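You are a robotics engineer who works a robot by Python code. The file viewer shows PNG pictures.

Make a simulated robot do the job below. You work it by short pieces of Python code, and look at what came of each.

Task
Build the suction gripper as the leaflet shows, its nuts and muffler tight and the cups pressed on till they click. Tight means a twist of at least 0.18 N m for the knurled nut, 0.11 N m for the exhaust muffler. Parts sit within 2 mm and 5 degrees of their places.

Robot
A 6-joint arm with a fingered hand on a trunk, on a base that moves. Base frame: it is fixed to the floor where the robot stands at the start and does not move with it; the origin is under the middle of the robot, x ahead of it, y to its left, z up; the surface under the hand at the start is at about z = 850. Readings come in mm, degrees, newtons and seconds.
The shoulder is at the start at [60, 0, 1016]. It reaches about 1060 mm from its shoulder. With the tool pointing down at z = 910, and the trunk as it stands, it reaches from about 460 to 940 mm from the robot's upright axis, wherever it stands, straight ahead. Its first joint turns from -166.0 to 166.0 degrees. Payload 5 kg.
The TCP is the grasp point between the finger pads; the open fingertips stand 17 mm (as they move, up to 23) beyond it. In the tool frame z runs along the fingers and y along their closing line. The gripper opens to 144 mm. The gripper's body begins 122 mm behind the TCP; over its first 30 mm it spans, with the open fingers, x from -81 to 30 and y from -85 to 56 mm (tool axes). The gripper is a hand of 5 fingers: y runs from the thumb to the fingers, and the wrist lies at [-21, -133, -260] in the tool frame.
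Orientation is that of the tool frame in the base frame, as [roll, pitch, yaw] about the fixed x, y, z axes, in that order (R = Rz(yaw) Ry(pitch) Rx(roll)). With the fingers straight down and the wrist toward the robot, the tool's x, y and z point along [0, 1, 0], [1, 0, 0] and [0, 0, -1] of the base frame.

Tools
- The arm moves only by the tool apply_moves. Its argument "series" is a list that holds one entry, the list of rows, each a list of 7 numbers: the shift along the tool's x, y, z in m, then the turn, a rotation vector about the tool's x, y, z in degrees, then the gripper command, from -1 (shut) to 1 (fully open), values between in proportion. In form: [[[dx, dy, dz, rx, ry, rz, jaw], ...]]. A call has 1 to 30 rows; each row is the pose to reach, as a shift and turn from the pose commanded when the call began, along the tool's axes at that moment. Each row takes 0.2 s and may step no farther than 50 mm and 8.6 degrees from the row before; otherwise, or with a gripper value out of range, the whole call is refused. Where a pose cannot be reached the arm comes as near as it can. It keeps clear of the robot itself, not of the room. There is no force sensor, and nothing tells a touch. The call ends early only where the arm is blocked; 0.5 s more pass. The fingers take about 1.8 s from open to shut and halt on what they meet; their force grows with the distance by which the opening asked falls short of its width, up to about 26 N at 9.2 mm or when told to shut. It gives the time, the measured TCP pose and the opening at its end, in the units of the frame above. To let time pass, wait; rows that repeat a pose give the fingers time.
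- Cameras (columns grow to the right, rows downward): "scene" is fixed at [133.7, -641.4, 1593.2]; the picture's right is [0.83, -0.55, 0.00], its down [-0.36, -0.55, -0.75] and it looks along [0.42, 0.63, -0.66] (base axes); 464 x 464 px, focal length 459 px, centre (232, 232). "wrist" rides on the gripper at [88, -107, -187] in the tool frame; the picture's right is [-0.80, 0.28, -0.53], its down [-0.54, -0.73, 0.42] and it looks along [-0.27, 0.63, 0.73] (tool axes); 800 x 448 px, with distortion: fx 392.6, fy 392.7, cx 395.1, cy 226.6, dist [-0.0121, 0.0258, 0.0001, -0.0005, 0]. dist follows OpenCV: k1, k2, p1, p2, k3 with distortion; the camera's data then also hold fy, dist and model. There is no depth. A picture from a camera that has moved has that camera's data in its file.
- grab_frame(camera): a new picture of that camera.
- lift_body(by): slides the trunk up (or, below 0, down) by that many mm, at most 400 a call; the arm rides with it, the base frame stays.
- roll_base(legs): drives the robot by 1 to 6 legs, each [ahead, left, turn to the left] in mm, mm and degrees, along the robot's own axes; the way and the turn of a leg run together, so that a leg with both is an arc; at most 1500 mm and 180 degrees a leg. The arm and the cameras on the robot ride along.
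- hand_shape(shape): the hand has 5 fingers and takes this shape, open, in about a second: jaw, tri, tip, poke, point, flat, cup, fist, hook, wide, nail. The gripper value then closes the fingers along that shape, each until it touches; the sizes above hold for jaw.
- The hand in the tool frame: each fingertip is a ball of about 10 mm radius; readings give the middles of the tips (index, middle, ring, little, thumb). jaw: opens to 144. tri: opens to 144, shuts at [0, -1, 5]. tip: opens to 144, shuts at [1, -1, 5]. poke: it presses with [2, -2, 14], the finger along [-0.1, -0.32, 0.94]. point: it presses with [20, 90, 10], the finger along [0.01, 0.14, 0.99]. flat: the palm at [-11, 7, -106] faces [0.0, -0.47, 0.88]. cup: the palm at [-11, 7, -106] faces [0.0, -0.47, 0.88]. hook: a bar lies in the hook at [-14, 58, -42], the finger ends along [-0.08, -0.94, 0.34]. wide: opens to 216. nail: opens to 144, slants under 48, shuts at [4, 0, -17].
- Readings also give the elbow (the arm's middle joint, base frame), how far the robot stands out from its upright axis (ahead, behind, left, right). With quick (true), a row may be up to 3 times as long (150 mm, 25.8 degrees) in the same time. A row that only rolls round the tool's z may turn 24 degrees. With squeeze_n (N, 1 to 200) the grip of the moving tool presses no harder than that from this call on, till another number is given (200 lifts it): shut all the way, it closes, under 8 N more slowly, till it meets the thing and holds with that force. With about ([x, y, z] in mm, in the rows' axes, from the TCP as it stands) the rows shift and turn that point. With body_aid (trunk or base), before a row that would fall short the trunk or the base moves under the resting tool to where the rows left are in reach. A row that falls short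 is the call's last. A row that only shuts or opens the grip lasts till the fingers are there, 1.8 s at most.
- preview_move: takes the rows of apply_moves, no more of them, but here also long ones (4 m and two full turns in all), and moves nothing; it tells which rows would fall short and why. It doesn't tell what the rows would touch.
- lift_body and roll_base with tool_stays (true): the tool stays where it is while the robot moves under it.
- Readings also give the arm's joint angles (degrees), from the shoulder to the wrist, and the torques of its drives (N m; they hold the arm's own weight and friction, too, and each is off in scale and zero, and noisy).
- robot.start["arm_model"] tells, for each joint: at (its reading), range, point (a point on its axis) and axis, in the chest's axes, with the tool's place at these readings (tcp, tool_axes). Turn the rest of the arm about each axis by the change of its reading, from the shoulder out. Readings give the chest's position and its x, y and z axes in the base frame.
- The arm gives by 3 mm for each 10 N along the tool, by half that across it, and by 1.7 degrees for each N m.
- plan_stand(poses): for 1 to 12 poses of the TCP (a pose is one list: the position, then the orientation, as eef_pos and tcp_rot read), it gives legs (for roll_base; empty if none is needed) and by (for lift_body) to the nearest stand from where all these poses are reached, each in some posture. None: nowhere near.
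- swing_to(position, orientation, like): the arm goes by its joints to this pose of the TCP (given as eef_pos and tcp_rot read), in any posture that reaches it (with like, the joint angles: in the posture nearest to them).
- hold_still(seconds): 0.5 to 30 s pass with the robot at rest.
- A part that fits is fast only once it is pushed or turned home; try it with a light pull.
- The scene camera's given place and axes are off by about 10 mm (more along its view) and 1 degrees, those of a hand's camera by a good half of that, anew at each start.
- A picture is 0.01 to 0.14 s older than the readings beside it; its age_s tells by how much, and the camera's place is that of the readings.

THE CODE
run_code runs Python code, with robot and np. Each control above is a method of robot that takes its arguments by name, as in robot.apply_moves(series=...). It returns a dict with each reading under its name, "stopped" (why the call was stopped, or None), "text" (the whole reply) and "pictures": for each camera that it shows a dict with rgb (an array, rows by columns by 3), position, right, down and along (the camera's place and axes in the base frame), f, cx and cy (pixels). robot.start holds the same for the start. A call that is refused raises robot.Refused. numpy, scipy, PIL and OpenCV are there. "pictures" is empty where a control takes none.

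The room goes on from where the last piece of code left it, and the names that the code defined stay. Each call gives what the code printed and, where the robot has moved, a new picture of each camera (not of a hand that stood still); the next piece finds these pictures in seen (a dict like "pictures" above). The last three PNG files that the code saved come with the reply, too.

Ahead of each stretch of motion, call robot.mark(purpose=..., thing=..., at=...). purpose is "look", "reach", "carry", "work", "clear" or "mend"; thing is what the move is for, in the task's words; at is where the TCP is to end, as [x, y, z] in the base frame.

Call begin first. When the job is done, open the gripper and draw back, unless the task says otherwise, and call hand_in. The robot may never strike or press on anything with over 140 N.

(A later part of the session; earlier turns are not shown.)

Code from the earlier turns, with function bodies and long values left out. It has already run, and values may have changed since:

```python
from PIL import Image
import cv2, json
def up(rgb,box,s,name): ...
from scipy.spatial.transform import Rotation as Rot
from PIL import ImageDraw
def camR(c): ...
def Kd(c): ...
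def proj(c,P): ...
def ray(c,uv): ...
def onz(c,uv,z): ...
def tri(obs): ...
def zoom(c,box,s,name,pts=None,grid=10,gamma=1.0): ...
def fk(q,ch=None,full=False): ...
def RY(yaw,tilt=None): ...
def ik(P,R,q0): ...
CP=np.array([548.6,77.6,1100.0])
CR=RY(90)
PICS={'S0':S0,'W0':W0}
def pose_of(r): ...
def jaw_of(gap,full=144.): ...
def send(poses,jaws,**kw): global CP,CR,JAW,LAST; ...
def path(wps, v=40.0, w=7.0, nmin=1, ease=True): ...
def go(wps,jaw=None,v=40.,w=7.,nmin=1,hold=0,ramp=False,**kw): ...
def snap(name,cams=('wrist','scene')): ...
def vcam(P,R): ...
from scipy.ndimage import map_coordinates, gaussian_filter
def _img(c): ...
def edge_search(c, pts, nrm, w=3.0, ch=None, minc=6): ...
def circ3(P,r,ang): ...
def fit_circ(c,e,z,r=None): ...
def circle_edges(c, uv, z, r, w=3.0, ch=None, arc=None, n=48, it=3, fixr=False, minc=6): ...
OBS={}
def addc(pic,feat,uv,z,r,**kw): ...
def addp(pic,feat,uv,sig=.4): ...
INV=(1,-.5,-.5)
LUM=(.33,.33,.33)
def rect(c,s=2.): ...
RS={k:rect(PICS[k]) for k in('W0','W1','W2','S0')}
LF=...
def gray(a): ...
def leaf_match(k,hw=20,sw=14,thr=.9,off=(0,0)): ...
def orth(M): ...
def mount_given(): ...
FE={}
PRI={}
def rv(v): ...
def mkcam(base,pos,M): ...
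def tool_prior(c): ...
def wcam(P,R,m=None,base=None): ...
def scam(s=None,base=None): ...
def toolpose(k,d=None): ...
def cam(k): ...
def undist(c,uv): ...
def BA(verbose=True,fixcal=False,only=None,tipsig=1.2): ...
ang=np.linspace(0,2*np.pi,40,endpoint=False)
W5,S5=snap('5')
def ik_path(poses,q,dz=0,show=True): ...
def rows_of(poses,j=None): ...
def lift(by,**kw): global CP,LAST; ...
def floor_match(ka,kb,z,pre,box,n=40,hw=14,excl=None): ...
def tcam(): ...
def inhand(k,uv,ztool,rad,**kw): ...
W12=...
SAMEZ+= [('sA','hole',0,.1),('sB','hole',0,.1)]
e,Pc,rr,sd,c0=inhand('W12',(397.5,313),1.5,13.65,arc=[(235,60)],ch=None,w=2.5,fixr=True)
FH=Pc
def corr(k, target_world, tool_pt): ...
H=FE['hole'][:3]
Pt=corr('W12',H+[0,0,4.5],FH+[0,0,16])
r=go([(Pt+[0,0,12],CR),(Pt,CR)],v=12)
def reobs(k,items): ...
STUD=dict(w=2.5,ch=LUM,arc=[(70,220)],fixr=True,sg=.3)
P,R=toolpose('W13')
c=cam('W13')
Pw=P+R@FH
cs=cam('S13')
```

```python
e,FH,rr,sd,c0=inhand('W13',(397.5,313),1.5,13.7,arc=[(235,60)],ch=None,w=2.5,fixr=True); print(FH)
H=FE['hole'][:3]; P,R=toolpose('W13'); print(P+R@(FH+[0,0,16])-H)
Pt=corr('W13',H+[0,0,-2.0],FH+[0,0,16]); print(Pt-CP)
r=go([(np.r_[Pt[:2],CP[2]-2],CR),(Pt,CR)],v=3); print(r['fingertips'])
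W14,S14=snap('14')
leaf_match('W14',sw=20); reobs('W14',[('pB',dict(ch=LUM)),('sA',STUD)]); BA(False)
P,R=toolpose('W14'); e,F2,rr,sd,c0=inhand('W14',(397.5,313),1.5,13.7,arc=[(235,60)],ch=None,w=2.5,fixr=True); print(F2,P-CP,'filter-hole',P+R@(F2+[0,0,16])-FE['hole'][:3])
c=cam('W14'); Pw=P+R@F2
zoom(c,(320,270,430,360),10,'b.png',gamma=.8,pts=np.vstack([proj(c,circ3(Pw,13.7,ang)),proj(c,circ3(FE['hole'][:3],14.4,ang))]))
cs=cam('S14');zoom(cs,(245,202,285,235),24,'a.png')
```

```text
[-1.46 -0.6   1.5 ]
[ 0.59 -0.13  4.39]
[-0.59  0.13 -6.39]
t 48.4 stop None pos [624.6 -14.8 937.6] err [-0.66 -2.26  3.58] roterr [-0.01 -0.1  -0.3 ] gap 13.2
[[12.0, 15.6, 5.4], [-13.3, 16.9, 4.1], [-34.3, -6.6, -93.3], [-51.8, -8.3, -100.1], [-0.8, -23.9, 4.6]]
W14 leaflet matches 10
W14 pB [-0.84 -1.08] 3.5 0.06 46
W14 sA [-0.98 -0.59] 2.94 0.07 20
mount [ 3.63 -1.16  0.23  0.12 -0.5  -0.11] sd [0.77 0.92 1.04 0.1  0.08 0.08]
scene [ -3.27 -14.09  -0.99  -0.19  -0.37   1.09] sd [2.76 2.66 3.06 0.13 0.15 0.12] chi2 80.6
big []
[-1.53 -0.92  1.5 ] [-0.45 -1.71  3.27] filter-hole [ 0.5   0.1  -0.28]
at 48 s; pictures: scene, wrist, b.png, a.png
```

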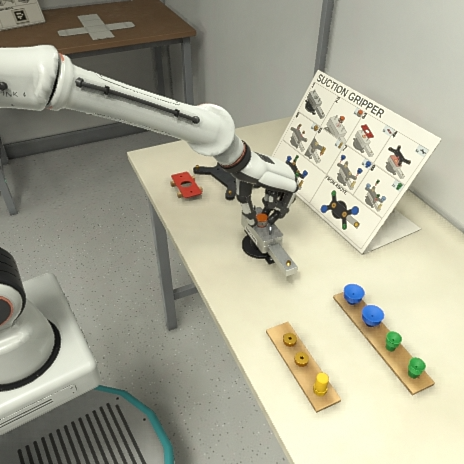

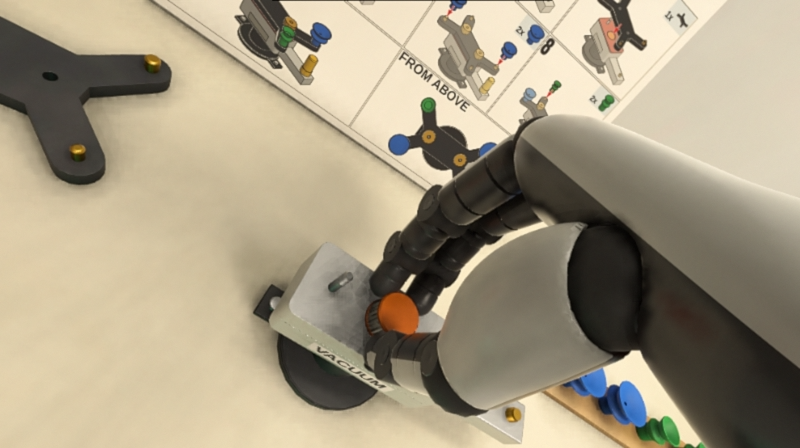

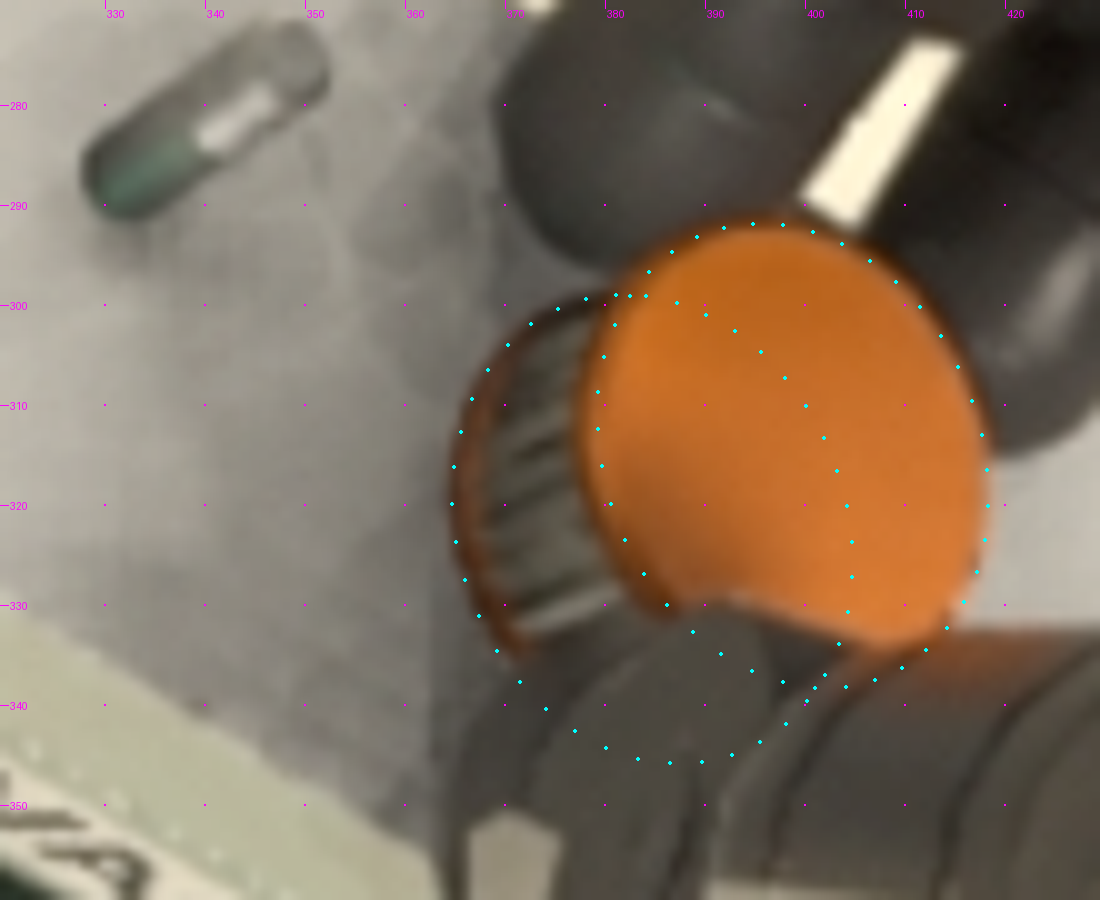

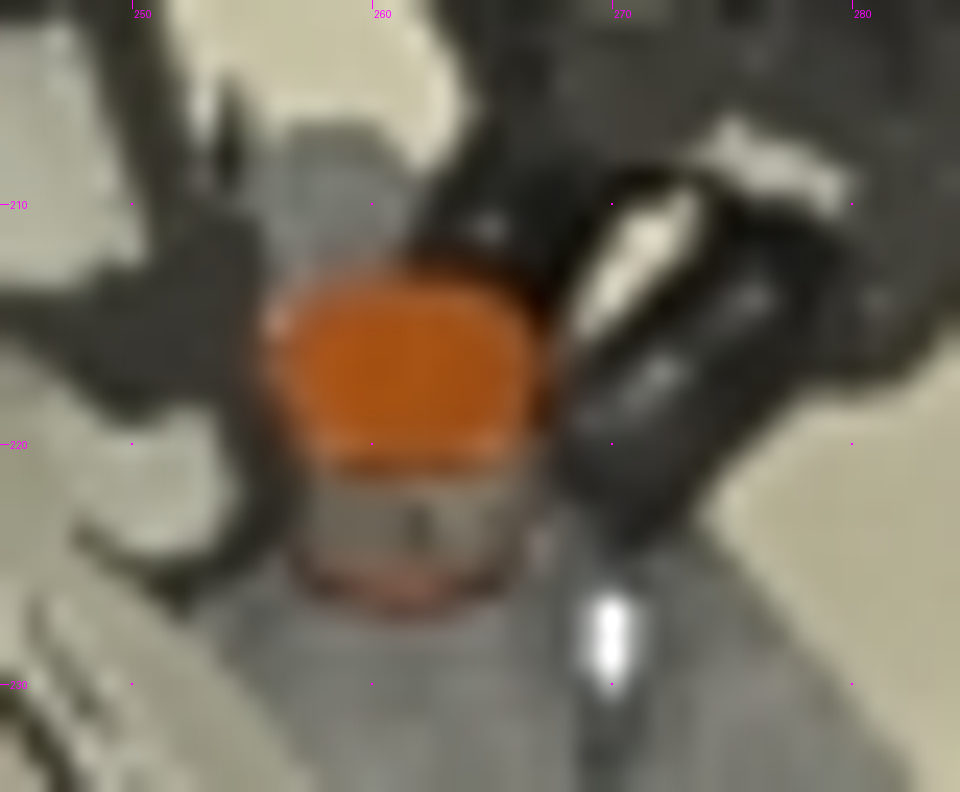

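```python
robot.mark(purpose='clear',thing='filter',at=[float(CP[0]),float(CP[1]),975.])
Pt=CP+[-0.3,0,1.6]
r=send([(Pt,CR)]*3,[-1,jaw_of(36),jaw_of(36)]); print(r['fingertips'])
W15,S15=snap('15')
zoom(W15,(320,270,430,360),10,'b.png',gamma=.8)
zoom(S15,(245,202,285,235),24,'a.png')
```

```text
t 51.1 stop None pos [622.6 -13.9 936.7] err [-2.36 -1.36  1.08] roterr [ 0.   0.  -0.3] gap 35.4
[[12.6, 28.0, 6.0], [-12.1, 28.6, 5.3], [-35.0, -10.4, -79.0], [-51.2, -11.9, -88.3], [0.1, -28.8, 4.9]]
at 51 s; pictures: scene, wrist, b.png, a.png
```

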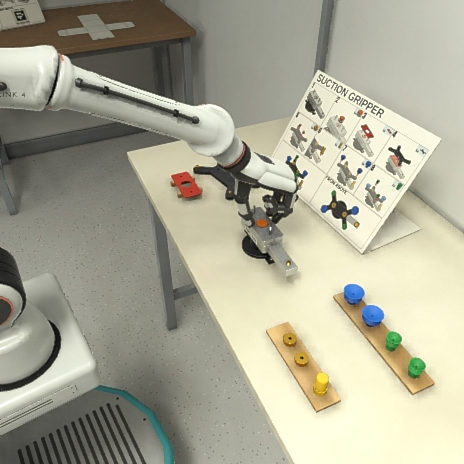

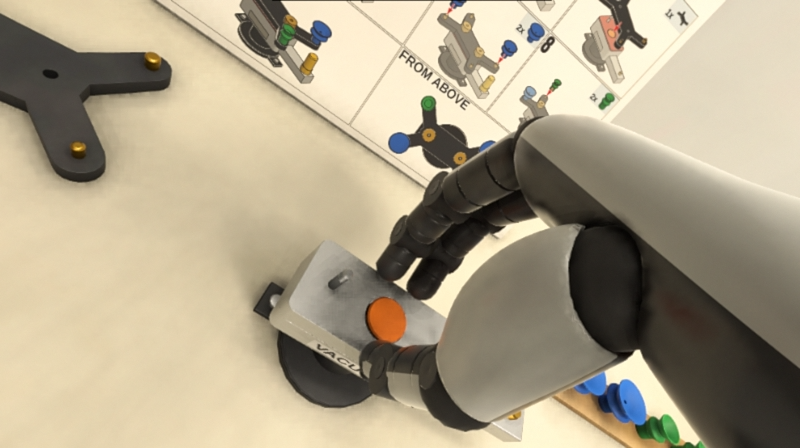

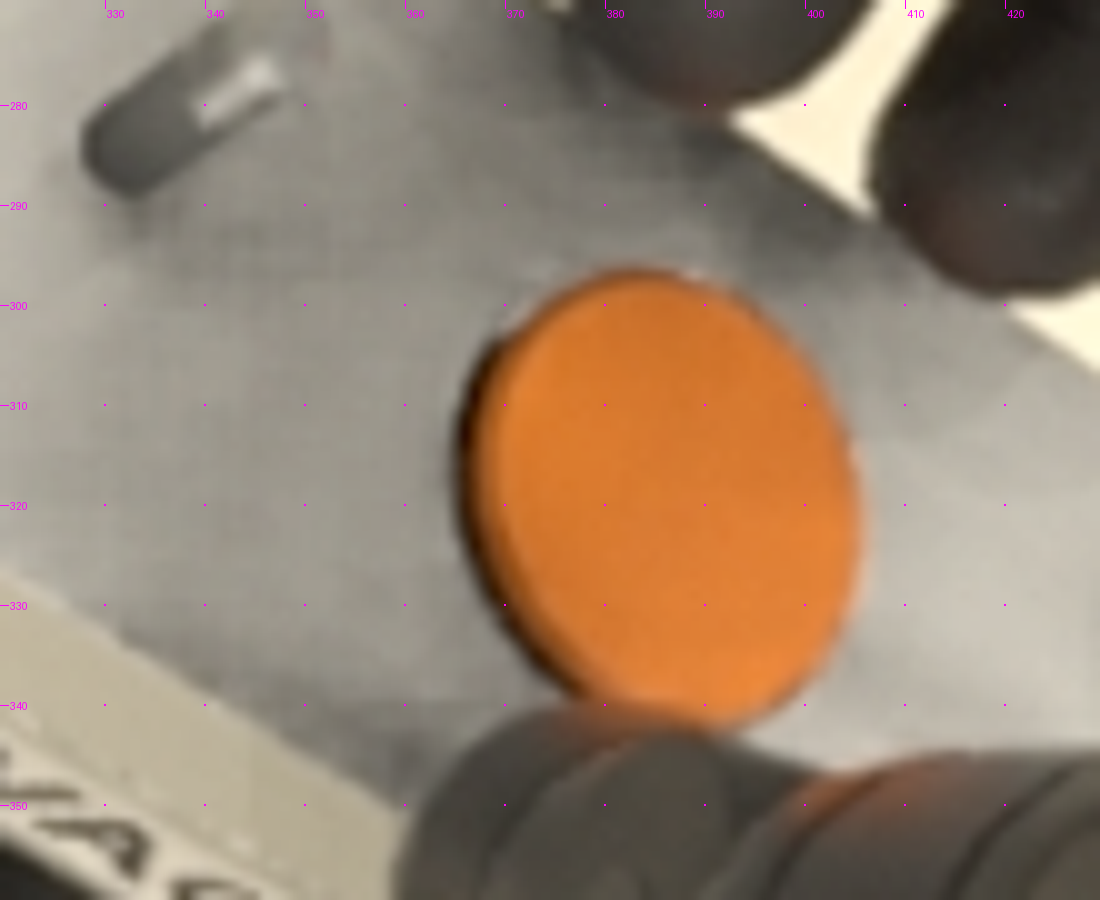

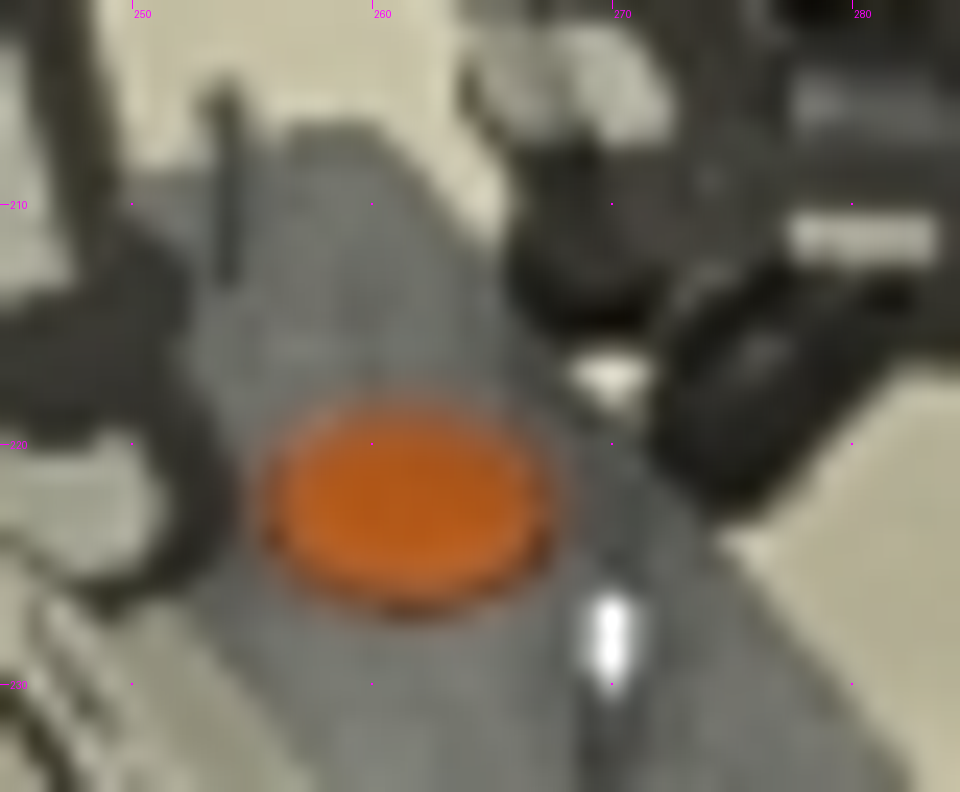

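```python
leaf_match('W15',sw=20); reobs('W15',[('pB',dict(ch=LUM)),('sA',STUD)]); BA()
H=FE['hole'][:3]
for k,arc in(('W5',[(280,40)]),('W12',[(270,10)])):
    c=cam(k); e,Pc,rr,sd=circle_edges(c,proj(c,H-[0,0,15])[0],H[2]-15,14.4,w=2.5,ch=(-.33,-.33,-.33),arc=arc,fixr=True)
    print(k,'bore depth',[(d,round(float(np.mean(np.linalg.norm(onz(c,e,H[2]-d)[:,:2]-H[:2],axis=1))-14.45),2)) for d in(13,14,15,16)])
c=cam('W15'); e,Pc,rr,sd=circle_edges(c,(386.5,319.5),H[2]+1,13.7,ch=(-.7,0,.7),arc=[(250,60)],fixr=True)
print('filter top',[(d,(fit_circ(c,e,H[2]+d,13.75)[0]-H)[:2]) for d in(0,1,2,3)])
def ortho(k,box,z,s=6,name=None,gamma=.8,frame=None):
    # top view of the plane z; picture right = -y, up = +x
    c=cam(k); xs=np.arange(box[1],box[0],-1/s); ys=np.arange(box[3],box[2],-1/s); Y,X=np.meshgrid(ys,xs)
    Q=np.c_[X.ravel(),Y.ravel(),np.zeros(X.size)]
    if frame is not None: Q=Q@Rot.from_euler('z',frame[2],degrees=True).as_matrix().T+[frame[0],frame[1],0]
    Q[:,2]=z
    uv=proj(c,Q).reshape(*X.shape,2).astype(np.float32)
    a=cv2.remap(PICS[k]['rgb'],uv[...,0],uv[...,1],cv2.INTER_CUBIC); a=(255*(a/255.)**gamma).astype(np.uint8)
    im=Image.fromarray(a); d=ImageDraw.Draw(im)
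    for x in range(int(np.ceil(box[0]/10))*10,int(box[1]),10):
        d.text((0,(box[1]-x)*s-5),str(x),fill=(255,0,255))
        for y in range(int(np.ceil(box[2]/10))*10,int(box[3]),10):
            u,v=(box[3]-y)*s,(box[1]-x)*s; d.rectangle([u-1,v-1,u,v],fill=(0,255,255))
    for y in range(int(np.ceil(box[2]/10))*10,int(box[3]),10): d.text(((box[3]-y)*s-5,0),str(y),fill=(255,0,255))
    if name: im.save(name)
    return im
def frame_of(a,b):
    A,B=FE[a][:2],FE[b][:2]; d=A-B; return [*(A+B)/2,np.degrees(np.arctan2(d[1],d[0]))-90]
FG=frame_of('gA','gB'); FP=frame_of('pA','pB'); FB=frame_of('sA','sB'); print(FG,FP,FB)
ortho('W1',(-55,55,-70,70),FE['gA'][2],8,'a.png',frame=FG)
ortho('W0',(-75,75,-100,100),FE['pA'][2],6,'b.png',frame=FP,gamma=.6)
ortho('W5',(-50,50,-80,70),FE['hole'][2],8,'c.png',frame=FB)
```

```text
W15 leaflet matches 10
W15 pB [-0.26 -0.14] 3.5 0.05 45
W15 sA [-0.44  0.24] 2.93 0.03 20
mount [ 3.61 -1.12  0.17  0.14 -0.49 -0.1 ] sd [0.75 0.91 1.02 0.1  0.08 0.08]
scene [ -3.25 -14.3   -1.08  -0.17  -0.35   1.09] sd [2.72 2.62 3.03 0.13 0.14 0.12] chi2 83.3
W0 [-0.26 -0.14  0.52 -0.01 -0.05 -0.02]
W1 [ 0.24 -0.23 -0.21  0.02 -0.02  0.01]
W12 [-0.8  -0.52 -0.05  0.04  0.03 -0.03]
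W13 [-0.01  0.82 -0.37  0.01  0.05 -0.  ]
W14 [ 0.5   0.53  0.27 -0.01 -0.01  0.05]
W15 [ 0.19 -0.05  0.34 -0.04 -0.03  0.05]
W2 [ 0.19  0.33 -0.33 -0.    0.04  0.  ]
W3 [ 0.33 -0.05  0.52  0.03 -0.03  0.02]
W4 [-0.48 -0.25 -0.18  0.    0.02 -0.06]
W5 [-0.01 -0.25 -0.39 -0.05 -0.02 -0.02]
W7 [ 0.24  0.17  0.26 -0.01 -0.02  0.02]
W8 [-0.24 -0.17 -0.38  0.01  0.01 -0.01]
filt [575.12 432.5  866.72  13.8 ] sd [0.67 0.84 0.93]
filt2 [285.79 359.18  16.82  13.74] sd [0.63 1.17 1.42]
gA [589.39 322.22 866.96   3.29] sd [0.67 0.76 0.93]
gB [578.32 242.91 867.01   3.37] sd [0.7  0.72 0.94]
gC [583.7  282.59 866.89  15.19] sd [0.69 0.74 0.95]
hole [623.18 -15.78 919.96  14.47] sd [0.8  0.65 1.03]
nbA [651.88 340.43 869.99   0.  ] sd [1.   0.88 1.6 ]
nbB [756.53 192.1  869.97   0.  ] sd [1.41 0.95 1.61]
nsA [742.85 347.47 870.53   0.  ] sd [0.82 0.79 1.16]
nsB [664.18 184.58 870.51   0.  ] sd [0.9  0.81 1.18]
pA [700.21 305.92 862.22   3.34] sd [0.68 0.71 1.03]
pB [706.77 226.11 862.21   3.46] sd [0.68 0.66 1.02]
sA [628.9   23.67 919.97   2.93] sd [0.78 0.64 1.04]
sB [617.82 -55.8  919.98   2.93] sd [0.85 0.71 1.04]
big []
W5 bore depth [(13, -1.35), (14, -0.85), (15, -0.34), (16, 0.18)]
W12 bore depth [(13, -1.29), (14, -0.76), (15, -0.23), (16, 0.31)]
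filter top [(0, array([ 0.77, -1.22])), (1, array([ 0.23, -0.64])), (2, array([-0.31, -0.07])), (3, array([-0.85,  0.51]))]
[np.float64(583.8535981724872), np.float64(282.5645692585753), np.float64(-7.949650084022764)] [np.float64(703.4874423557917), np.float64(266.01478762974455), np.float64(4.698653894287659)] [np.float64(623.3582775308112), np.float64(-16.064335652206214), np.float64(-7.9411191325458645)]
at 51 s; pictures: a.png, b.png, c.png
```

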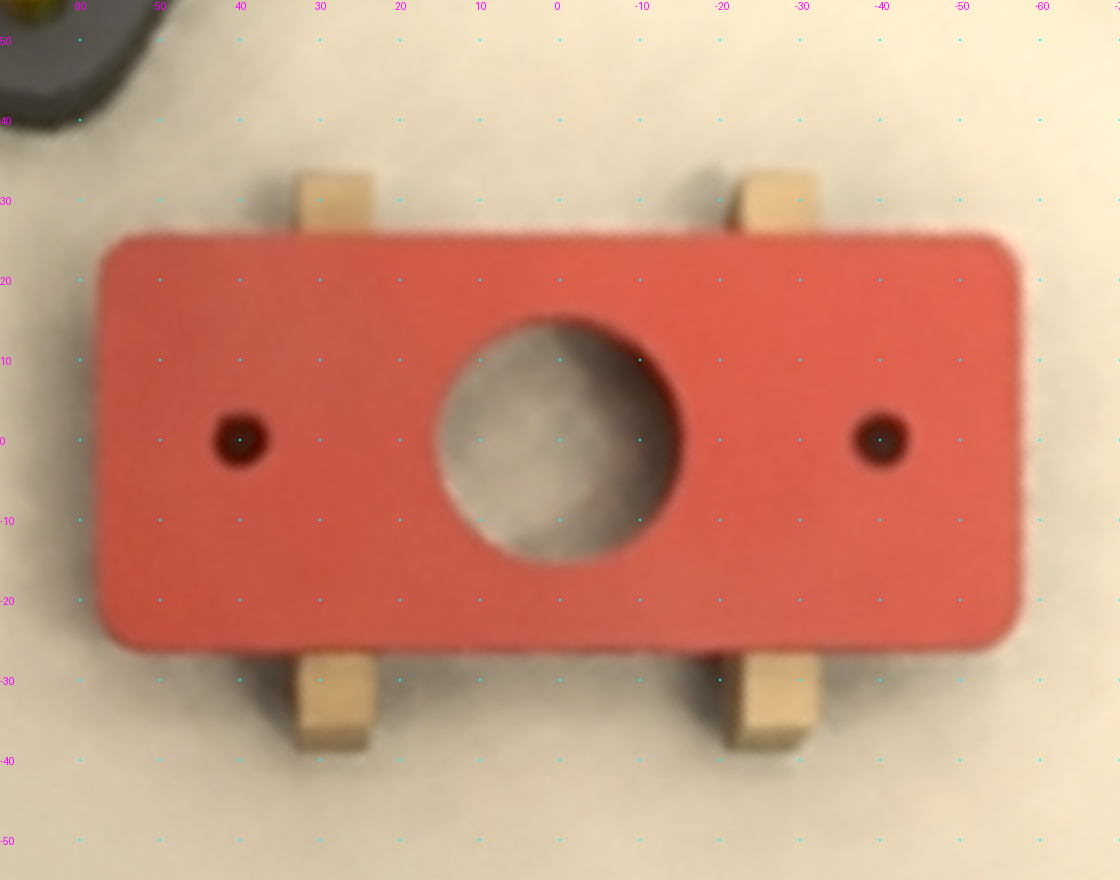

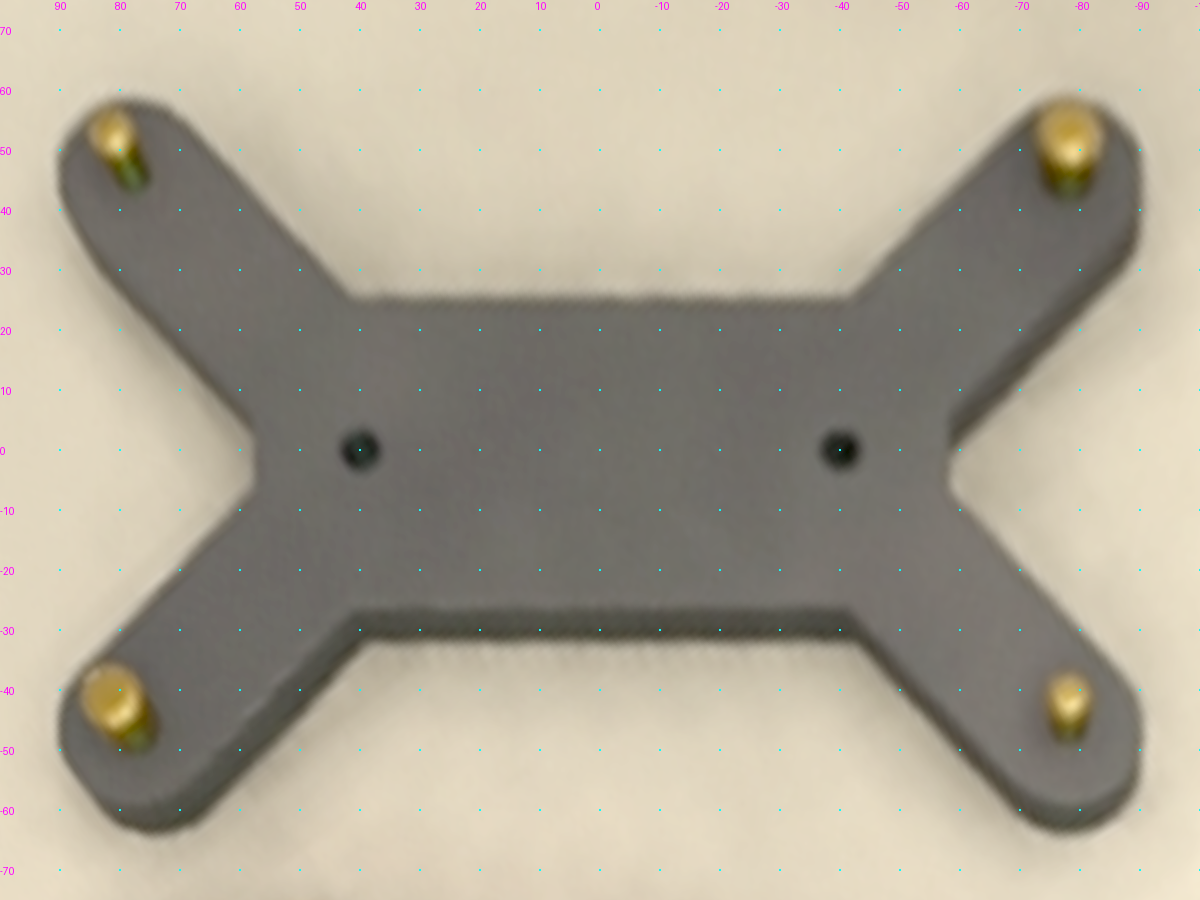

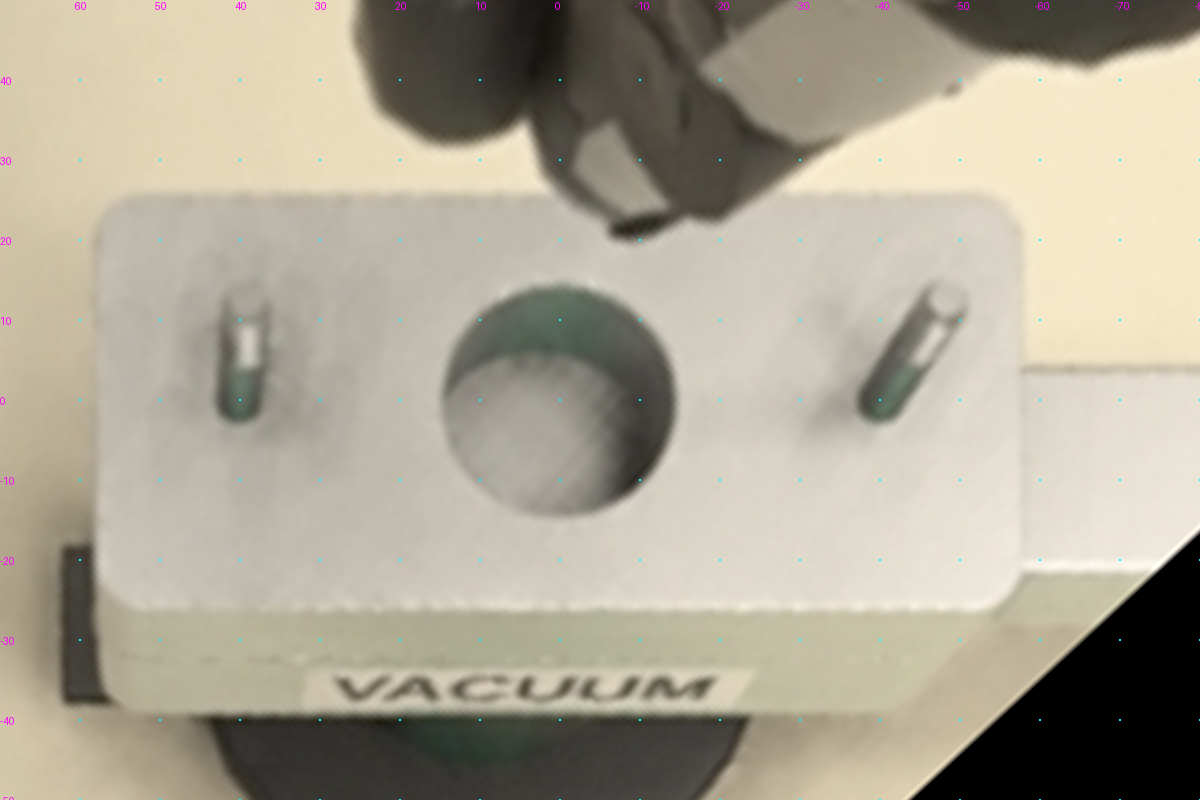

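```python
RG=RY(90+FG[2])
robot.mark(purpose='reach',thing='gasket',at=[FG[0],FG[1],870.5])
r=go([(CP+[0,0,40],CR),([612,70,985],RG),([FG[0]+1,FG[1]-15,950],RG),([FG[0]+1,FG[1]+1.5,915],RG)],jaw=jaw_of(66),v=38,ramp=True)
W16,S16=snap('16'); print(r['fingertips'])
leaf_match('W16',sw=20)
GH=dict(ch=(1,0,0),w=2.5)
reobs('W16',[('gA',GH),('pA',dict(ch=LUM))])
zoom(W16,(250,190,470,420),5,'a.png',grid=20,gamma=.7)
```

```text
t 54.1 stop None pos [581.8 283.2 915.3] err [-3.05 -0.86  0.3 ] roterr [-0.23 -0.17  0.05] gap 65.5
[[13.5, 43.4, 6.6], [-12.2, 42.9, 6.1], [-35.0, -10.4, -79.0], [-51.2, -11.9, -88.3], [0.1, -44.0, 4.0]]
W16 leaflet matches 17
W16 gA [-0.36  0.49] 3.4 0.05 48
W16 pA [-0.29  0.59] 3.36 0.05 48
at 54 s; pictures: scene, wrist, a.png
```

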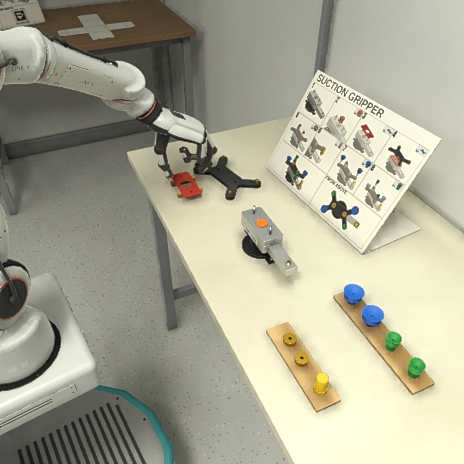

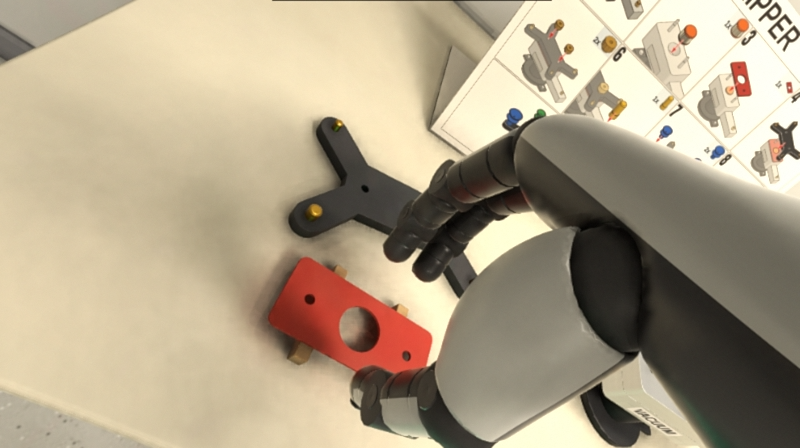

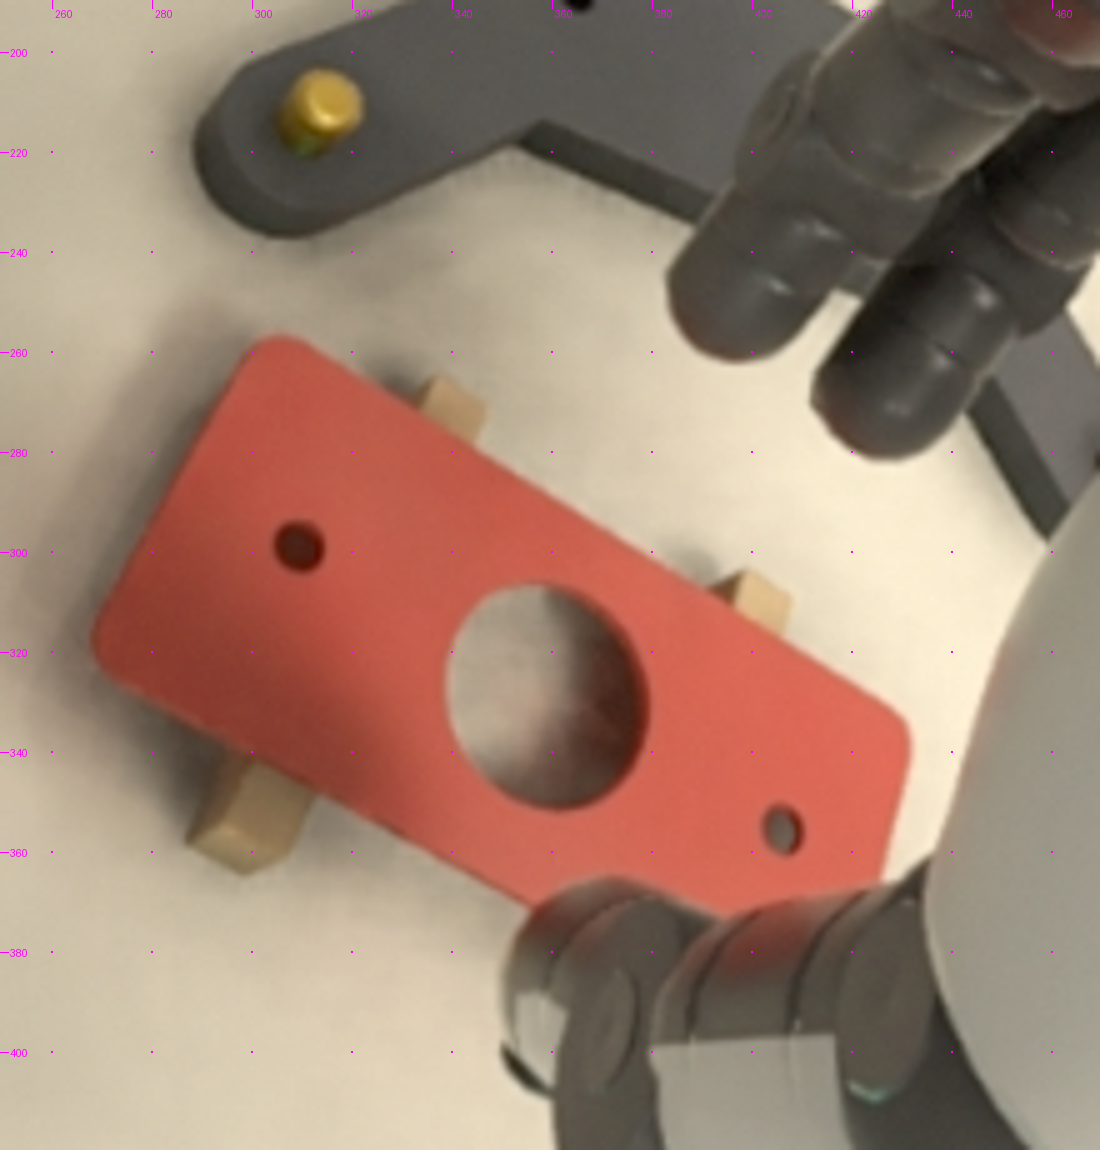

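```python
reobs('W16',[('gB',GH),('gC',dict(ch=INV))])
BA()
FG=frame_of('gA','gB'); FP=frame_of('pA','pB'); FB=frame_of('sA','sB')
def loc(F,x,y,z): 
    return np.r_[Rot.from_euler('z',F[2],degrees=True).as_matrix()[:2,:2]@[x,y]+F[:2],z]
def toloc(F,Q): return (np.atleast_2d(Q)[:,:2]-F[:2])@Rot.from_euler('z',F[2],degrees=True).as_matrix()[:2,:2]
def profile(k,F,x,ys,zs):
    c=cam(k); im=_img(PICS[k]); out=[]
    for z in zs:
        uv=proj(c,[loc(F,x,y,z) for y in ys]); out.append([map_coordinates(im[...,j],[uv[:,1],uv[:,0]],order=1).mean() for j in range(3)])
    return np.array(out)
import matplotlib; matplotlib.use('Agg'); import matplotlib.pyplot as plt
fig,ax=plt.subplots(2,1,figsize=(11,9)); zs=np.arange(844,874,.25)
for k,ys in(('W16',np.arange(12,36,2.)),('W1',np.arange(-30,30,2.)),('W0',np.arange(-30,30,2.)),('W5',np.arange(-30,30,2.)),('W12',np.arange(-35,-15,2.))): ax[0].plot(zs,profile(k,FP,-26,ys,zs).mean(1),label=k)
for k in('W16','W1','W0'): 
    pr=profile(k,FG,-26,np.arange(38,50,1.),zs); ax[1].plot(zs,pr[:,0],label=k+'R'); ax[1].plot(zs,pr[:,1],'--',label=k+'G')
for a in ax: a.legend(); a.grid(); a.set_xticks(range(844,874))
plt.savefig('a.png'); plt.close()
P,R=toolpose('W16'); print(P-CP,R.T@(loc(FG,0,0,FE['gC'][2])-P))
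ortho('W16',(-55,55,-70,70),FE['gA'][2]-2,8,'b.png',frame=FG)
```

```text
W16 gB [-0.29  0.46] 3.5 0.06 48
W16 gC [-0.31  0.74] 15.22 0.17 48
mount [ 3.52 -1.19  0.17  0.13 -0.47 -0.11] sd [0.72 0.89 1.   0.1  0.07 0.07]
scene [ -3.33 -14.86  -1.34  -0.16  -0.37   1.1 ] sd [2.67 2.54 2.99 0.12 0.14 0.12] chi2 92.7
W0 [-0.32 -0.15  0.54 -0.   -0.05 -0.02]
W1 [ 0.16 -0.14 -0.15  0.02 -0.02  0.01]
W12 [-0.8  -0.49 -0.06  0.04  0.04 -0.03]
W13 [-0.01  0.85 -0.39  0.01  0.05 -0.  ]
W14 [ 0.5   0.57  0.25 -0.01 -0.01  0.06]
W15 [ 0.19 -0.02  0.32 -0.04 -0.03  0.05]
W16 [ 0.23 -0.37  0.07 -0.01 -0.01 -0.01]
W2 [ 0.13  0.42 -0.36 -0.01  0.04  0.  ]
W3 [ 0.29  0.02  0.49  0.03 -0.03  0.02]
W4 [-0.48 -0.22 -0.21  0.    0.02 -0.06]
W5 [-0.02 -0.24 -0.42 -0.05 -0.02 -0.02]
W7 [ 0.23  0.17  0.27 -0.01 -0.02  0.02]
W8 [-0.23 -0.17 -0.39  0.01  0.01 -0.01]
filt [575.03 432.64 866.79  13.79] sd [0.66 0.8  0.91]
filt2 [285.77 359.22  16.86  13.74] sd [0.63 1.16 1.42]
gA [589.34 322.31 866.88   3.33] sd [0.67 0.72 0.91]
gB [578.27 242.97 866.98   3.41] sd [0.69 0.69 0.92]
gC [583.69 282.77 866.71  15.2 ] sd [0.68 0.71 0.93]
hole [623.21 -15.8  919.81  14.48] sd [0.79 0.64 1.01]
nbA [651.86 340.57 869.95   0.  ] sd [1.   0.85 1.58]
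nbB [756.55 192.19 869.92   0.  ] sd [1.4  0.94 1.6 ]
nsA [742.83 347.6  870.52   0.  ] sd [0.82 0.76 1.14]
nsB [664.15 184.67 870.5    0.  ] sd [0.89 0.79 1.16]
pA [700.23 306.06 862.18   3.35] sd [0.66 0.68 0.98]
pB [706.77 226.22 862.16   3.46] sd [0.67 0.64 0.99]
sA [628.93  23.66 919.82   2.93] sd [0.77 0.62 1.02]
sB [617.84 -55.83 919.83   2.93] sd [0.84 0.7  1.02]
big []
Traceback (most recent call last):
  File "code35", line 13, in <module>
    import matplotlib; matplotlib.use('Agg'); import matplotlib.pyplot as plt
    ^^^^^^^^^^^^^^^^^
ModuleNotFoundError: No module named 'matplotlib'
at 54 s; pictures: none, as the robot has not moved
```

```python
zs=np.arange(846,868,1.); print('z    ',zs.astype(int))
for k,ys in(('W16',np.arange(12,36,2.)),('W1',np.arange(-30,30,2.)),('W0',np.arange(-30,30,2.)),('W5',np.arange(-30,30,2.))): print(k,profile(k,FP,-26,ys,zs).mean(1).round().astype(int))
zs=np.arange(860,871,.5); print('z',zs)
for k in('W16','W1','W0'):
    pr=profile(k,FG,-26,np.arange(-15,15,1.) if k!='W16' else np.arange(0,18,1.),zs); print(k,'R',pr[:,0].round().astype(int)); print(k,'G',pr[:,1].round().astype(int))
P,R=toolpose('W16'); print(P-CP,R.T@(loc(FG,0,0,FE['gC'][2])-P))
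ortho('W16',(-55,55,-70,70),FE['gA'][2],8,'b.png',frame=FG)
zoom(W12,(0,60,170,215),7,'a.png',gamma=.6)
zoom(W5,(0,50,90,190),8,'c.png',gamma=.8)
```

```text
z     [846 847 848 849 850 851 852 853 854 855 856 857 858 859 860 861 862 863 864 865 866 867]
W16 [122 120 117 111  95  68  42  29  26  27  29  30  30  31  33  39  48  56  58  58  58  58]
W1 [176 174 168 156 137 111  84  62  50  45  44  45  47  49  53  59  66  73  76  77  77  77]
W0 [145 142 137 127 111  90  68  50  39  34  34  34  36  38  42  48  54  60  63  64  64  64]
W5 [152 149 146 137 118  90  62  43  37  36  38  39  39  40  43  48  54  60  62  63  62  62]
z [860.  860.5 861.  861.5 862.  862.5 863.  863.5 864.  864.5 865.  865.5 866.  866.5 867.  867.5 868.  868.5 869.  869.5 870.  870.5]
W16 R [139 140 141 142 143 144 144 143 141 139 136 134 134 135 137 141 146 150 154 157 159 161]
W16 G [123 123 123 122 121 118 115 109 102  94  85  76  69  64  60  59  58  59  59  59  59  59]
W1 R [138 139 140 141 142 142 143 144 145 146 148 149 152 155 158 162 166 169 173 177 180 183]
W1 G [116 115 113 111 108 105 102  98  94  90  87  83  80  78  76  75  74  74  74  74  74  74]
W0 R [138 138 139 140 141 142 143 144 145 146 147 148 150 152 154 157 160 163 166 169 172 175]
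W0 G [112 110 109 107 104 102  99  96  93  90  86  83  81  78  76  74  73  72  71  71  71  70]
[-2.21 -1.37  0.6 ] [ 0.32  1.08 48.89]
at 54 s; pictures: b.png, a.png, c.png
```

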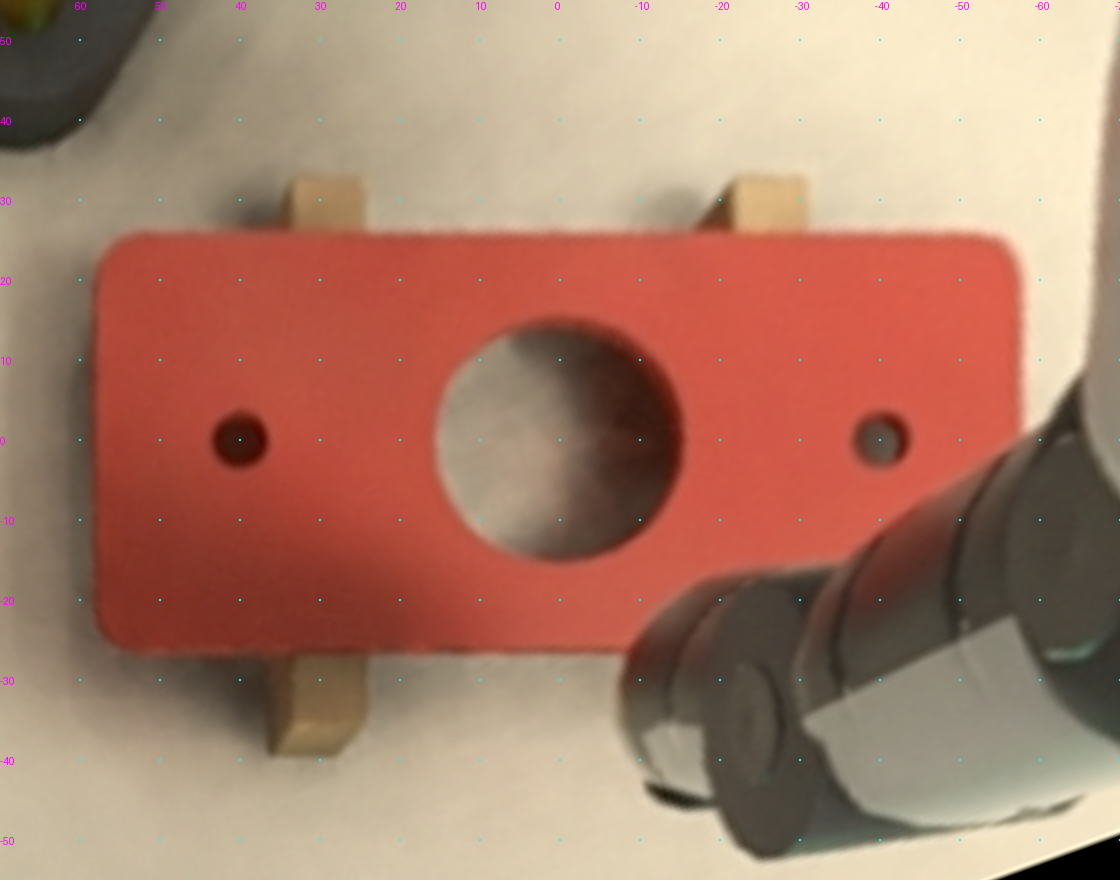

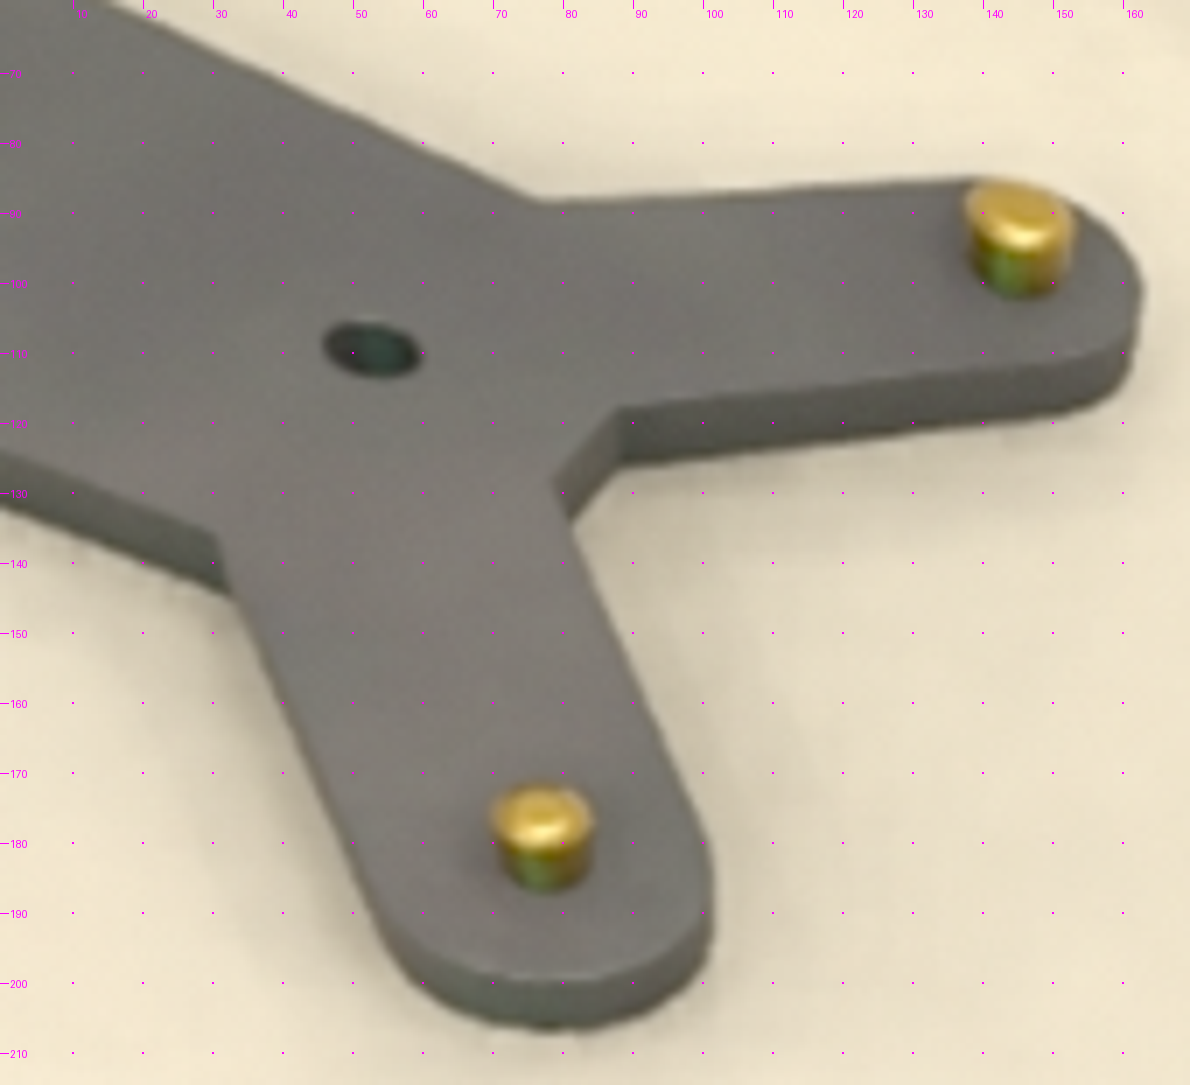

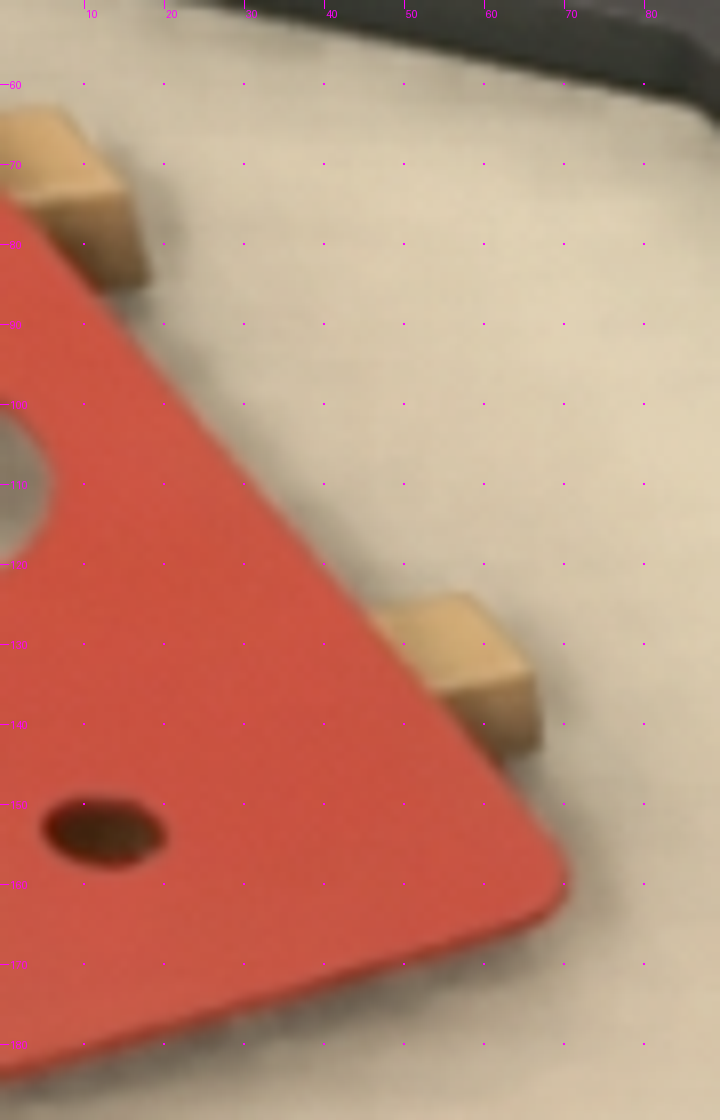

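```python
Pt=corr('W16',loc(FG,0,0,866.9),[0.3,0.3,3.1]); print(Pt)
r=go([(Pt+[0,0,20],RG),(Pt,RG)],v=16,jaw=jaw_of(62))
W17,S17=snap('17'); print(r['fingertips'])
leaf_match('W17',sw=20)
reobs('W17',[('gA',GH),('gC',dict(ch=INV)),('pA',dict(ch=LUM))])
BA(False); FG=frame_of('gA','gB')
P,R=toolpose('W17'); print(P,P-CP,R.T@(loc(FG,0,0,FE['gA'][2])-P),FE['gA'])
c=cam('W17'); zoom(c,(290,210,470,420),6,'a.png',grid=20,gamma=.7,pts=proj(c,P+np.array(r['fingertips'])@R.T))
zoom(S17,(160,155,215,205),18,'b.png',gamma=.7)
```

```text
[585.67 283.77 869.4 ]
t 55.5 stop None pos [582.4 283.6 869.9] err [-3.27 -0.17  0.5 ] roterr [-0.23 -0.17  0.05] gap 62.5
[[11.5, 40.2, 5.9], [-12.1, 41.0, 5.4], [-35.0, -10.4, -79.0], [-51.2, -11.9, -88.3], [-0.8, -42.2, 4.9]]
W17 leaflet matches 11
W17 gA [-0.71  0.66] 3.46 0.1 48
W17 gC [-0.8   0.83] 15.19 0.28 45
W17 pA [-0.46  0.74] 3.39 0.04 48
mount [ 3.33 -1.18  0.2   0.13 -0.45 -0.14] sd [0.71 0.86 1.   0.09 0.07 0.07]
scene [ -3.19 -15.62  -1.69  -0.13  -0.37   1.13] sd [2.62 2.5  2.96 0.12 0.14 0.12] chi2 118.3
big [(('W17', 'gC'), 3.9)]
[583.45 282.68 869.85] [-2.23 -1.09  0.45] [0.07 0.29 3.08] [589.28 322.36 866.77   3.38]
at 56 s; pictures: scene, wrist, a.png, b.png
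```

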